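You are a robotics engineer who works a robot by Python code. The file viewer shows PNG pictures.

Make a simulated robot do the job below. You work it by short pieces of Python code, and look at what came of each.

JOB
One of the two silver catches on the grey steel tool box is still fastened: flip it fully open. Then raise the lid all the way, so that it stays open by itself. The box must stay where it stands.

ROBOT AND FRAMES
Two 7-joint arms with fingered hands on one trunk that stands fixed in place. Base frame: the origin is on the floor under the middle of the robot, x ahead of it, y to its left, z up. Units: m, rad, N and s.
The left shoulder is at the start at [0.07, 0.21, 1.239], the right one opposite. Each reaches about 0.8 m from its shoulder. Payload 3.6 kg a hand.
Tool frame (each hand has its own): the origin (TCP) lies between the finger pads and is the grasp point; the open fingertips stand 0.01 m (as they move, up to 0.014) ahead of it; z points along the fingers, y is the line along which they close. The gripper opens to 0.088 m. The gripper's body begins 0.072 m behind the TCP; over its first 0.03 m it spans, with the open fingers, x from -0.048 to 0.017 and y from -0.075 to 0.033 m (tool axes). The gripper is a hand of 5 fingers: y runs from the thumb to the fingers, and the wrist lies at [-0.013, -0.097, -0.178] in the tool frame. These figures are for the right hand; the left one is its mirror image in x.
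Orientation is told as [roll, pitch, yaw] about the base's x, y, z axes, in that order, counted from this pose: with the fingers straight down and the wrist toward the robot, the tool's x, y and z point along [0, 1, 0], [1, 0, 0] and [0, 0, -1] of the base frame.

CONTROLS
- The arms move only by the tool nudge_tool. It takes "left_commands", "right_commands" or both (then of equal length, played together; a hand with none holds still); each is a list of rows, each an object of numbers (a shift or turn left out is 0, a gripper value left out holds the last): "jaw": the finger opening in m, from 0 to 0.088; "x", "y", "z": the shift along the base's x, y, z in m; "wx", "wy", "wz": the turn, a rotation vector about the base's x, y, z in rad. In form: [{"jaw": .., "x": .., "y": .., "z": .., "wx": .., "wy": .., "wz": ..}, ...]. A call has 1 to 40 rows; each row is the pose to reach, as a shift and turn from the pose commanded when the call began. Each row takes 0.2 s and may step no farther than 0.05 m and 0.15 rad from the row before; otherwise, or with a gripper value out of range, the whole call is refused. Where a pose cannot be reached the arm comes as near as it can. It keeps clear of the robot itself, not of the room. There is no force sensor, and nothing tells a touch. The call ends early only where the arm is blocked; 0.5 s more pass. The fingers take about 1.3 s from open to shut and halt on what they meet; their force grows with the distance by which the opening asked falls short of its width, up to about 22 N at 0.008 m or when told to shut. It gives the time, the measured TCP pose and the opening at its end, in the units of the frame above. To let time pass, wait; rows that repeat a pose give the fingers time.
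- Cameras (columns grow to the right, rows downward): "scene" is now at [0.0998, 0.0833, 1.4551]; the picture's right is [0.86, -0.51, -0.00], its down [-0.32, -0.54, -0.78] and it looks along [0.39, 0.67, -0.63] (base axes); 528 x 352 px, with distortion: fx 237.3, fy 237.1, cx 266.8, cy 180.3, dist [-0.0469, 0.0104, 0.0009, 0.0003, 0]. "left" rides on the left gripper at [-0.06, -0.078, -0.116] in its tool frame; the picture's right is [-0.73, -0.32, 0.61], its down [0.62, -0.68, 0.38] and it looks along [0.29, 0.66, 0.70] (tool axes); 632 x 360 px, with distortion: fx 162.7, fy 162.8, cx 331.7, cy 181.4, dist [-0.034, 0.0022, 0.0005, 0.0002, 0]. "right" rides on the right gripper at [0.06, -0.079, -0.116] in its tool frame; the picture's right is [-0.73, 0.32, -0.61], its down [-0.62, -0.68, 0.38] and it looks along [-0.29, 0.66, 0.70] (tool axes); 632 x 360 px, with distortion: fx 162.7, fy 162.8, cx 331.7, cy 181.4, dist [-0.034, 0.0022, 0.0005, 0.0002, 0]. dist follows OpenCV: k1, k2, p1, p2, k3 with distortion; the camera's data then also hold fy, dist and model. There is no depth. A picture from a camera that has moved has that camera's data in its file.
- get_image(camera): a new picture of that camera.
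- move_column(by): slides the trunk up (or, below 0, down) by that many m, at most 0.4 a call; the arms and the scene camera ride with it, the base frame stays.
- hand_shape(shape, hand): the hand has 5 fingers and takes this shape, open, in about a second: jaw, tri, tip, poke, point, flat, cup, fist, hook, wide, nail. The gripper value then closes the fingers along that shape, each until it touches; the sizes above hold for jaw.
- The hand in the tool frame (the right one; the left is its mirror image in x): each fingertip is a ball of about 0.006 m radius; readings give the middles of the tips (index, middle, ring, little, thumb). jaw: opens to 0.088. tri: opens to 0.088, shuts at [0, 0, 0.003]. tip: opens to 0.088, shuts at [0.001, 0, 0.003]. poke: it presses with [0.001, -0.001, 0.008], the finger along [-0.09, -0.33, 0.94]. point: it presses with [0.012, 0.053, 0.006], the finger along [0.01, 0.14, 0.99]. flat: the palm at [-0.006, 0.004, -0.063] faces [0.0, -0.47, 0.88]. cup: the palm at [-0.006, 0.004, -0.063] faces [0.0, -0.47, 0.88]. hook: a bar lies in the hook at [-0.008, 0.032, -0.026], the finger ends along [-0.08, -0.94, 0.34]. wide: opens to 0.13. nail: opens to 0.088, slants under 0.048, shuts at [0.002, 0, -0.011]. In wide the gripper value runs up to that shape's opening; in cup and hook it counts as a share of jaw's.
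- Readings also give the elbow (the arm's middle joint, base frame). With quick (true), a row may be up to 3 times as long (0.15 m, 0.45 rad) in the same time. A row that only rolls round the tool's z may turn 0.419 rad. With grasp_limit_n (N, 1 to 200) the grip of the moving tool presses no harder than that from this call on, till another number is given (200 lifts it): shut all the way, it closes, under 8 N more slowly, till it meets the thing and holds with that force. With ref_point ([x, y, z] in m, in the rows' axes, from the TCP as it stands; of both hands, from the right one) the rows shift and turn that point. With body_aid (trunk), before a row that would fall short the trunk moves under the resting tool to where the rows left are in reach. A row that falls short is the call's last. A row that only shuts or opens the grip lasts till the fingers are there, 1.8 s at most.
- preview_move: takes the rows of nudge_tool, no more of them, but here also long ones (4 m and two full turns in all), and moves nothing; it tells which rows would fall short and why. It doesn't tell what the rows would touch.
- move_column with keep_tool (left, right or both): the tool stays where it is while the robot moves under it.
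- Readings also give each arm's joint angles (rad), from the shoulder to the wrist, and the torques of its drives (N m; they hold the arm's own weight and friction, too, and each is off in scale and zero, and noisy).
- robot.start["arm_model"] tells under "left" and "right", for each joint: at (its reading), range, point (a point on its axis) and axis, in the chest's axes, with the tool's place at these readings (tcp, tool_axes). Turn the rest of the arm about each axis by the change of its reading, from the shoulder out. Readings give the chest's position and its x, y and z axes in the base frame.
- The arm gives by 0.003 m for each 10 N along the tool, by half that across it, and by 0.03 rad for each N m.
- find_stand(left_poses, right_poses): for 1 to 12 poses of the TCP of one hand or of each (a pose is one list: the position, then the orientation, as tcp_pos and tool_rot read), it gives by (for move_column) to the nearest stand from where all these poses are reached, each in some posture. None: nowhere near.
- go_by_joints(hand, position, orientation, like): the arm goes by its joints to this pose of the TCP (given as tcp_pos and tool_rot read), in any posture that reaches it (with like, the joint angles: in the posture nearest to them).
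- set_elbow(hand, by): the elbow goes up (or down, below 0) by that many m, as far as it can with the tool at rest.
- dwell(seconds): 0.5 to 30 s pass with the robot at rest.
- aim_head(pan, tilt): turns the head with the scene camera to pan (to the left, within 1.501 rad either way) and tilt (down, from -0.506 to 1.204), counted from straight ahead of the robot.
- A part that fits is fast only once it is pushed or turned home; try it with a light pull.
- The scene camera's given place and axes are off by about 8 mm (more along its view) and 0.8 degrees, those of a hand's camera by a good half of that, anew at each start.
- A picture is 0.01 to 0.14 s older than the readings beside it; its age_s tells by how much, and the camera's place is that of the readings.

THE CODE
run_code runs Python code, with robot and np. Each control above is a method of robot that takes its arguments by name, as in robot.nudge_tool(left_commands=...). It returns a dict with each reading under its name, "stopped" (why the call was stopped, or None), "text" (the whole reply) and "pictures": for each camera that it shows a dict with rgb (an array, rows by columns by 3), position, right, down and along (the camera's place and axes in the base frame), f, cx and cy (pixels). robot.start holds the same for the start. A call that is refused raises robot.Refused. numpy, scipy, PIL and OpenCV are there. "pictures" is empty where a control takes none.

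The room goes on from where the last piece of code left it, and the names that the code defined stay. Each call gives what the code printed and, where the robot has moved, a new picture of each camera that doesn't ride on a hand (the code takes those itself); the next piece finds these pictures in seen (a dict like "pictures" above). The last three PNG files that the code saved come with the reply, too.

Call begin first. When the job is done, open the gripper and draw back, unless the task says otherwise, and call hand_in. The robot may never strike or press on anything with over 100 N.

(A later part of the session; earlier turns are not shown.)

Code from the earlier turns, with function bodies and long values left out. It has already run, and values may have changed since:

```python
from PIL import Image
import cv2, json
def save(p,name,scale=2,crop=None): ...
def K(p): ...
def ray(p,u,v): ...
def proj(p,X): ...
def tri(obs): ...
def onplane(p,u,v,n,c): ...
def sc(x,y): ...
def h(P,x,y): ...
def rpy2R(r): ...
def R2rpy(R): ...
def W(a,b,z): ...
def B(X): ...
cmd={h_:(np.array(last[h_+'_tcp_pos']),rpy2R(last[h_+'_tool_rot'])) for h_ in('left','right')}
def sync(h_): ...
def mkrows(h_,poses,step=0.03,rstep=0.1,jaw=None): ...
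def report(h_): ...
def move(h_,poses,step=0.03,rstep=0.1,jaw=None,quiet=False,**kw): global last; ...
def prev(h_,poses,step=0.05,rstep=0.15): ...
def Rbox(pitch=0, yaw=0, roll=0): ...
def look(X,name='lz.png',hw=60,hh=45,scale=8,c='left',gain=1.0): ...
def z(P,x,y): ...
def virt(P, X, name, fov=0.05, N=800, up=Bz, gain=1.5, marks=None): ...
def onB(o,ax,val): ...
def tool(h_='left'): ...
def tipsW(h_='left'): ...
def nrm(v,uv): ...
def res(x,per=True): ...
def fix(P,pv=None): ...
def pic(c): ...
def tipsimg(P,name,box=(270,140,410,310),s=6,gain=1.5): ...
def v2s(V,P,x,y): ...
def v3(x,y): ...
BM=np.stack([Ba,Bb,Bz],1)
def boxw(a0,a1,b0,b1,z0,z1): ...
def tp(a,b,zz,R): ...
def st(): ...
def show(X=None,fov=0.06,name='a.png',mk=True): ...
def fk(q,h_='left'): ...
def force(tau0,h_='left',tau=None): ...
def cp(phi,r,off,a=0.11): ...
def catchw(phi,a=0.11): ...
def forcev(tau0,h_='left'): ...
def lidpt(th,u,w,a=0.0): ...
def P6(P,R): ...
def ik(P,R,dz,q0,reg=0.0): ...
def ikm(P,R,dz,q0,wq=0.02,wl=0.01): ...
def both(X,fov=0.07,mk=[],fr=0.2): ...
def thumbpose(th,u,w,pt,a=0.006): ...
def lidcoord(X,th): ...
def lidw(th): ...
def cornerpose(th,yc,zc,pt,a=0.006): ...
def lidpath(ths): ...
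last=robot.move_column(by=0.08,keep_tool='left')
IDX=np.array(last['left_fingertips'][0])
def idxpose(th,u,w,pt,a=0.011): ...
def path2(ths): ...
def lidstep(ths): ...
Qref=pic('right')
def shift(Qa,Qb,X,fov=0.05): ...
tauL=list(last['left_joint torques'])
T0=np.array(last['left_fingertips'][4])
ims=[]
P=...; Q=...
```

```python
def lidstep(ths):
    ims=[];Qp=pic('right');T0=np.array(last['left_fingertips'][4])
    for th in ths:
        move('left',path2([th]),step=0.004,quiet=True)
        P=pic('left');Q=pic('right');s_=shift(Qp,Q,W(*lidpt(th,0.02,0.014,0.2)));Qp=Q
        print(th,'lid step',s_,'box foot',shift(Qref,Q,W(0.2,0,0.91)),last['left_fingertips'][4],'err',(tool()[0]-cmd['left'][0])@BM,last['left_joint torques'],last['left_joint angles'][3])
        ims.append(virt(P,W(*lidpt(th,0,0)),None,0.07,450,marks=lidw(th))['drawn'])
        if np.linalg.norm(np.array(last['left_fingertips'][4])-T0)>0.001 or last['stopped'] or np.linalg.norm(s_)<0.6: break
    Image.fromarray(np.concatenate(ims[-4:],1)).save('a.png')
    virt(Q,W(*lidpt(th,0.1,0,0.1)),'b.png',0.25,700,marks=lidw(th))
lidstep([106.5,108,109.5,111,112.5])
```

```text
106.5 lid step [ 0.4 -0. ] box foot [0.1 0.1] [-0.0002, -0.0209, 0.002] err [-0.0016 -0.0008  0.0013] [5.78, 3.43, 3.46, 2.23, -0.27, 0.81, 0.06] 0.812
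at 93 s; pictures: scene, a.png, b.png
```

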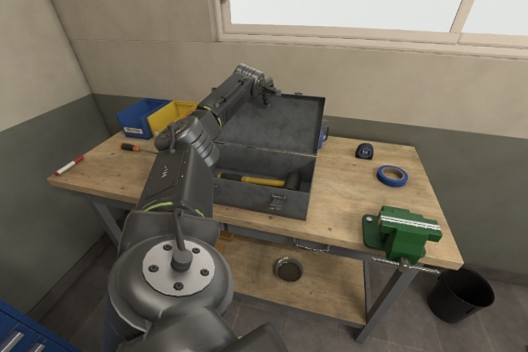

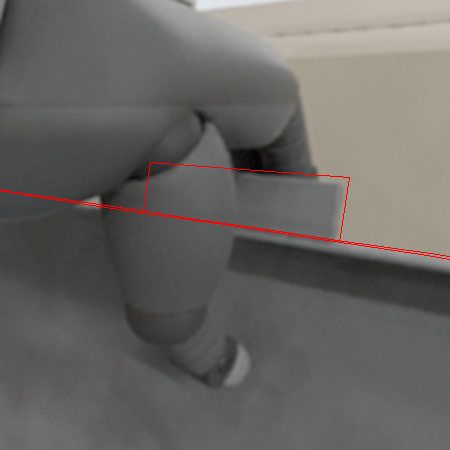

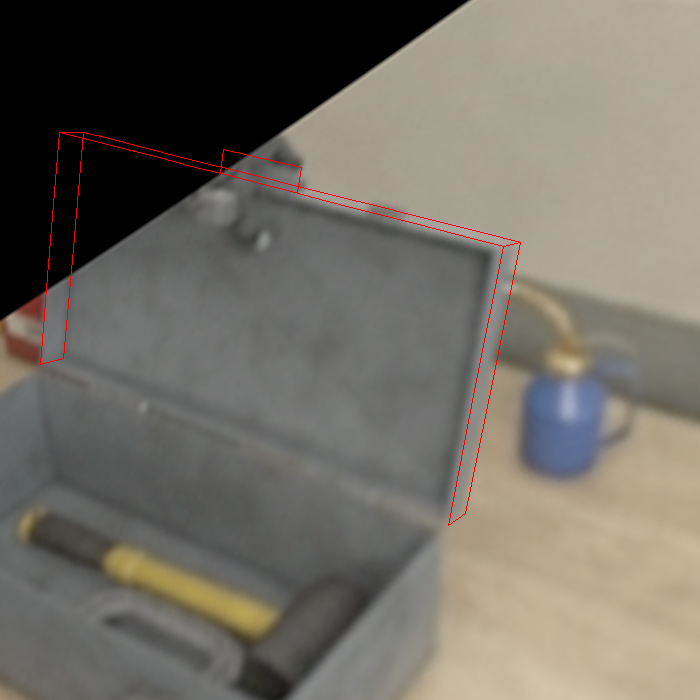

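```python
Q0=pic('right');T0=np.array(last['left_fingertips'][4]);ims=[]
for th in(107.5,108.5,109.5,110.5):
    move('left',path2([th]),step=0.004,quiet=True)
    P=pic('left');Q=pic('right')
    print(th,'lid total',shift(Q0,Q,W(*lidpt(105,0.02,0.014,0.2))),'box foot',shift(Qref,Q,W(0.2,0,0.91)),last['left_fingertips'][4],'thumb in lid(105)',lidcoord(tipsW()[4],105),'err',(tool()[0]-cmd['left'][0])@BM,last['left_joint torques'])
    ims.append(virt(P,W(*lidpt(105,0,0)),None,0.07,450,marks=lidw(105))['drawn'])
    if np.linalg.norm(np.array(last['left_fingertips'][4])-T0)>0.0006 or last['stopped']: break
Image.fromarray(np.concatenate(ims[-4:],1)).save('a.png')
```

```text
107.5 lid total [0. 0.] box foot [0.  0.1] [-0.0002, -0.0209, 0.002] thumb in lid(105) [0.0043 0.0471 0.0139] err [-0.0022  0.0009  0.0007] [6.02, 3.63, 3.41, 2.21, -0.28, 1.0, -0.02]
108.5 lid total [-0.9  1.6] box foot [-1.2  1.2] [-0.0001, -0.022, 0.0028] thumb in lid(105) [0.0044 0.0492 0.0152] err [-0.0019 -0.0007  0.0015] [5.87, 3.56, 3.2, 2.09, -0.24, 1.03, -0.03]
at 94 s; pictures: scene, a.png
```

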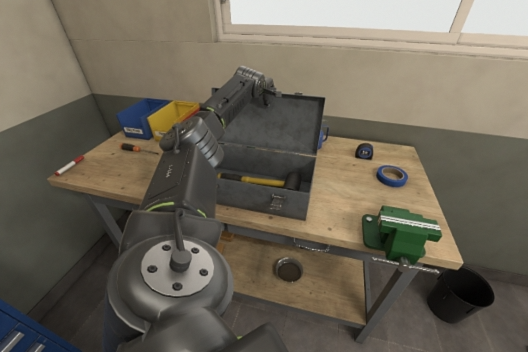

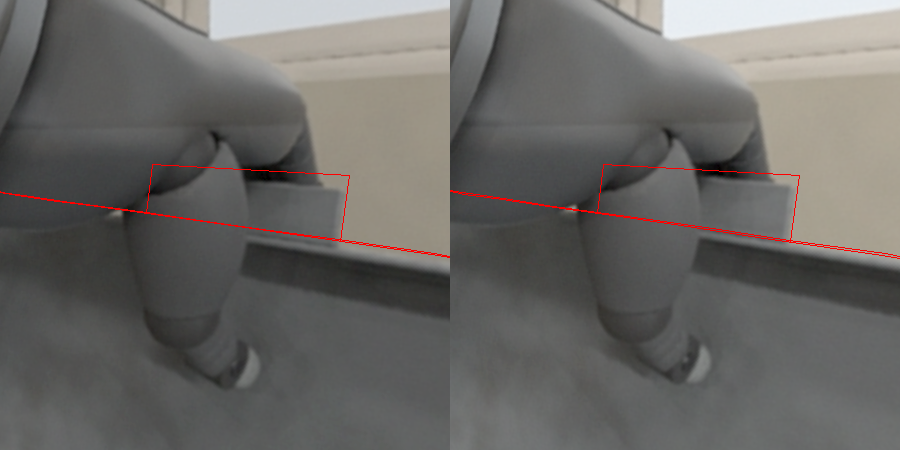

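```python
print('static refs',shift(Qref,Q,W(0.27,-0.02,0.903)),shift(Qref,Q,W(0.2,0.42,0.95)))
pz=path2([107.5])[0]
move('left',[pz],jaw=0.07)
move('left',[pz,pz],jaw=0.07,quiet=True)
print(last['left_opening'],[lidcoord(t,105) for t in tipsW()])
Rw=pz[1]
move('left',[(pz[0]-0.04*Rw[:,2]+[0,0,0.004],Rw),(pz[0]-0.09*Rw[:,2]+[0,0,0.004],Rw)],step=0.012)
print([lidcoord(t,105) for t in tipsW()])
Q=pic('right');print('lid total',shift(Q0,Q,W(*lidpt(105,0.02,0.014,0.2))),'box foot',shift(Qref,Q,W(0.2,0,0.91)))
P=pic('left');save(P,'l.png')
```

```text
static refs [-0.4  1.5] [-0.8  2. ]
left t 94.9 tcpB [0.0051 0.273  1.1819] err [-0.0012  0.001   0.0018] rerr [ 0.0029  0.0026 -0.0034] open 0.0719 stopped None
   q [1.14, 1.314, -0.764, 0.801, 0.929, -0.637, 0.307] tau [5.52, 3.78, 3.46, 2.24, -0.07, 0.92, -0.03] elbow [0.1655, 0.5017, 1.2443]
0.072 [array([0.0105, 0.0048, 0.0608]), array([-0.0032,  0.0049,  0.0607]), array([-0.0173,  0.0016,  0.0566]), array([-0.0297, -0.0067,  0.0493]), array([0.0054, 0.0621, 0.0001])]
left t 97.6 tcpB [0.0043 0.2284 1.2636] err [-0.002   0.0001  0.0008] rerr [ 0.0029  0.0026 -0.0034] open 0.072 stopped None
   q [1.145, 1.471, -0.691, 1.103, 0.899, -0.862, 0.419] tau [4.86, 4.18, 4.32, 2.19, -0.22, 0.79, -0.01] elbow [0.1223, 0.5154, 1.2704]
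[array([ 0.0096, -0.0629, -0.0038]), array([-0.0041, -0.0628, -0.004 ]), array([-0.0182, -0.0661, -0.008 ]), array([-0.0306, -0.0744, -0.0153]), array([ 0.0045, -0.0056, -0.0646])]
lid total [-0.7  1.5] box foot [-0.9  1.4]
at 98 s; pictures: scene, l.png
```

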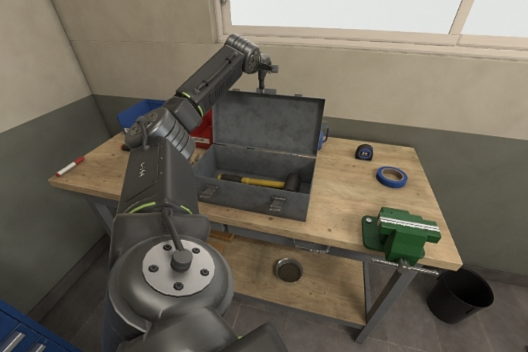

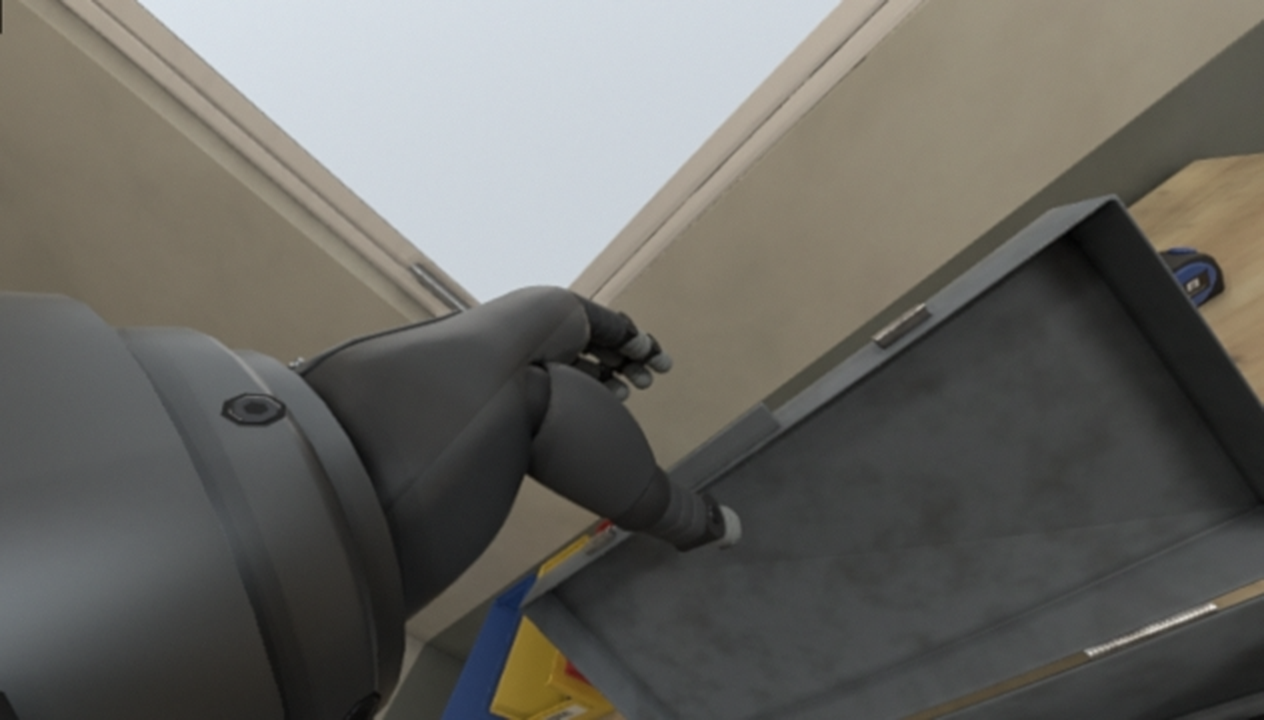

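```python
pf=[(W(0.03,0.10,1.29),Rbox(20)),(W(0.04,-0.02,1.27),Rbox(5))]
prev('left',pf)
move('left',pf,step=0.025,jaw=0.088)
last=robot.dwell(seconds=3)
P=pic('left');Q=pic('right');S=pic('scene')
print('lid total',shift(Q0,Q,W(*lidpt(105,0.02,0.014,0.2))),'box foot',shift(Qref,Q,W(0.2,0,0.91)),'knot',shift(Qref,Q,W(0.27,-0.02,0.903)))
mk=boxw(-.2,.2,0,.2,0.903,1.023)+lidw(105)+catchw(81,.11)+catchw(81,-.11)
v1=virt(P,W(0.03,0.08,1.03),None,0.3,800,marks=mk);v2=virt(Q,W(0.03,0.08,1.03),None,0.3,800,marks=mk)
Image.fromarray(np.concatenate([v1['drawn'],v2['drawn']],1)).save('a.png')
save(S,'s.png',4,(130,70,420,260));save(P,'l.png')
```

```text
every row is in reach
left fingertips at the last pose, as now bent (base frame): [[0.373, 0.595, 1.27], [0.363, 0.605, 1.271], [0.353, 0.615, 1.274], [0.344, 0.622, 1.286], [0.311, 0.54, 1.264]]
left t 100.3 tcpB [ 0.0383 -0.0188  1.2701] err [-0.0017  0.0012  0.0001] rerr [-0.0023  0.004   0.0064] open 0.0862 stopped None
   q [0.976, 2.1, -0.668, 1.967, 1.445, -1.288, 0.852] tau [0.27, 3.76, 4.9, -1.74, -0.51, 0.39, -0.01] elbow [-0.0326, 0.4861, 1.3658]
lid total [-0.8  1.5] box foot [-1.   1.2] knot [-0.5  1.4]
at 103 s; pictures: scene, a.png, s.png, l.png
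```

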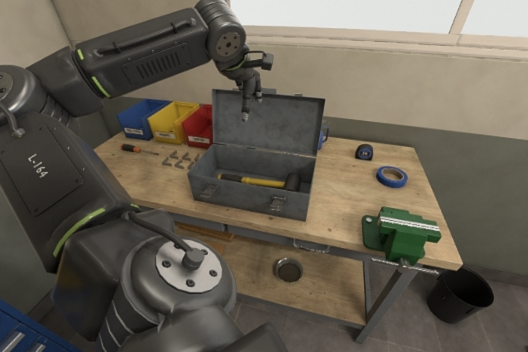

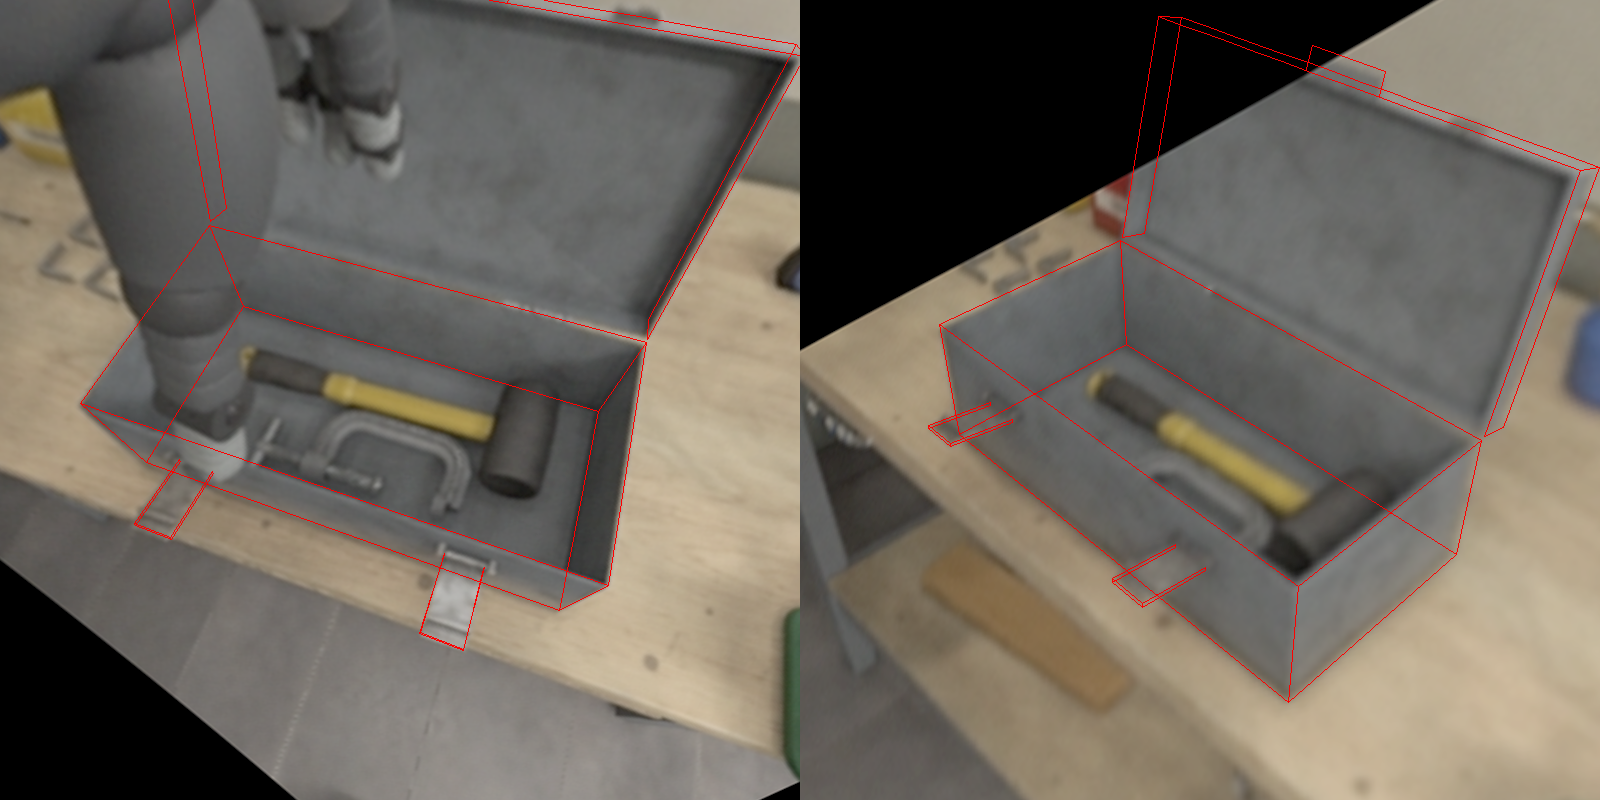

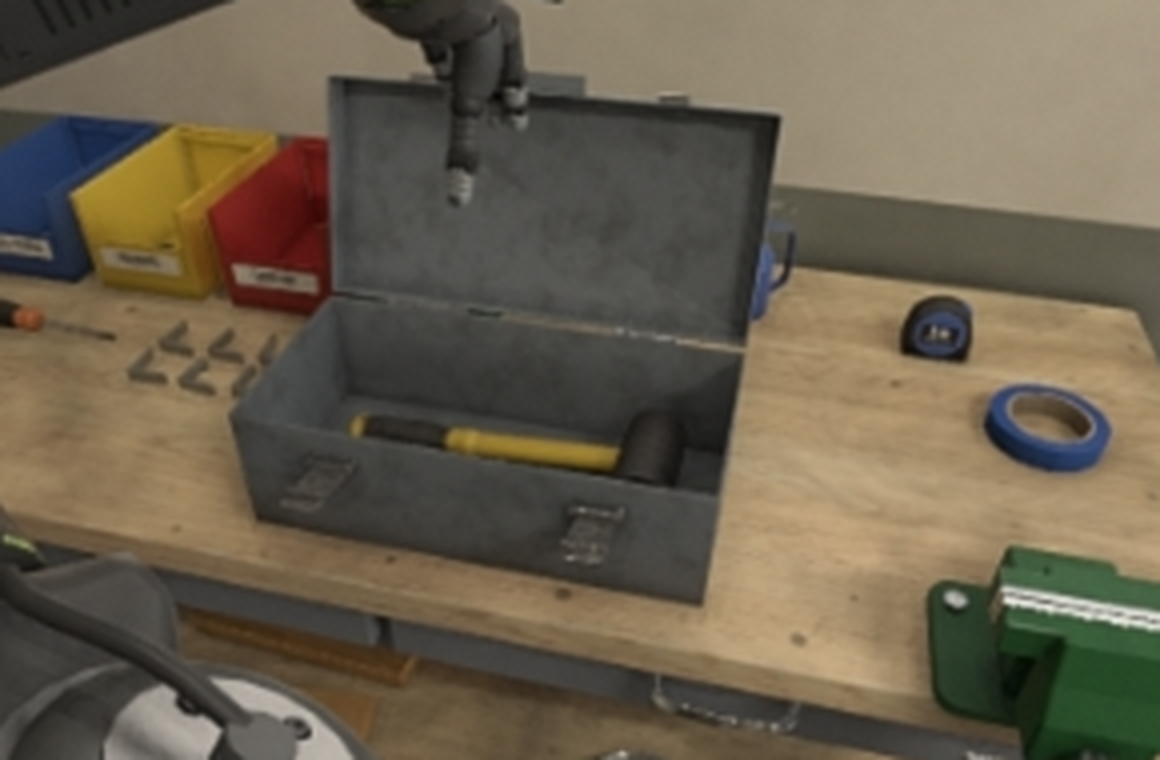

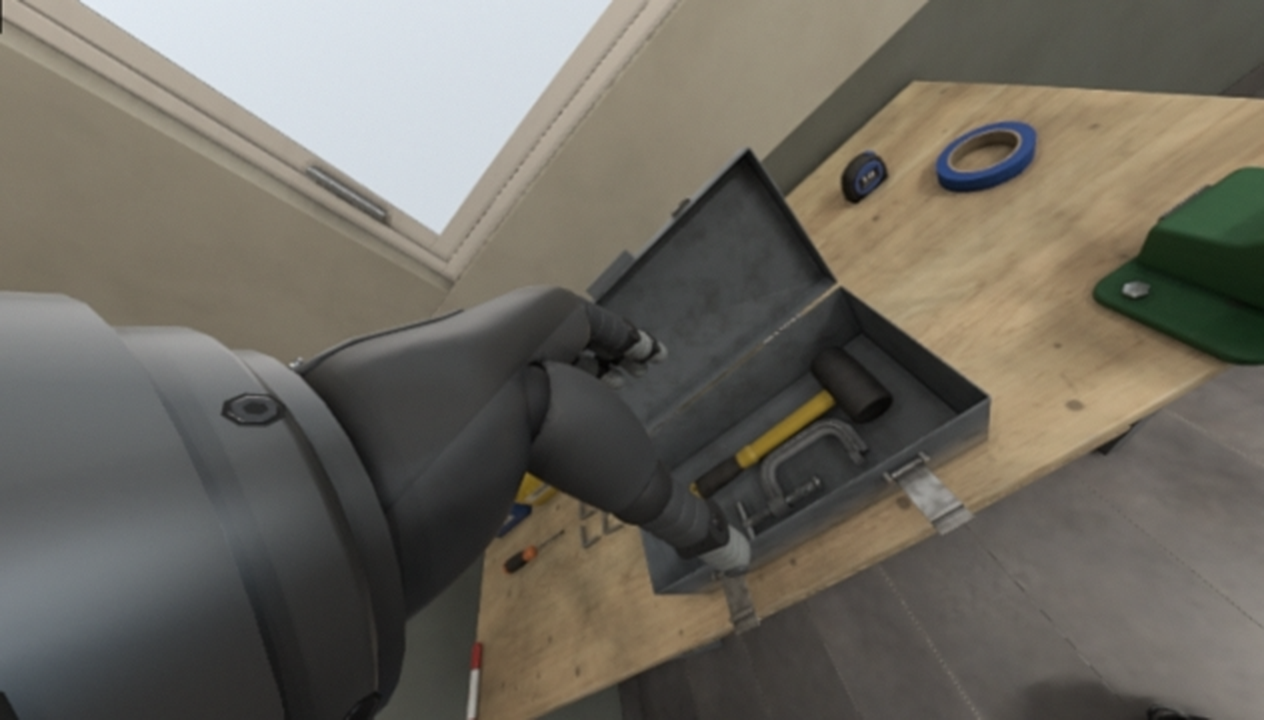

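Request:
hand_in()

```text
Handed in.
```

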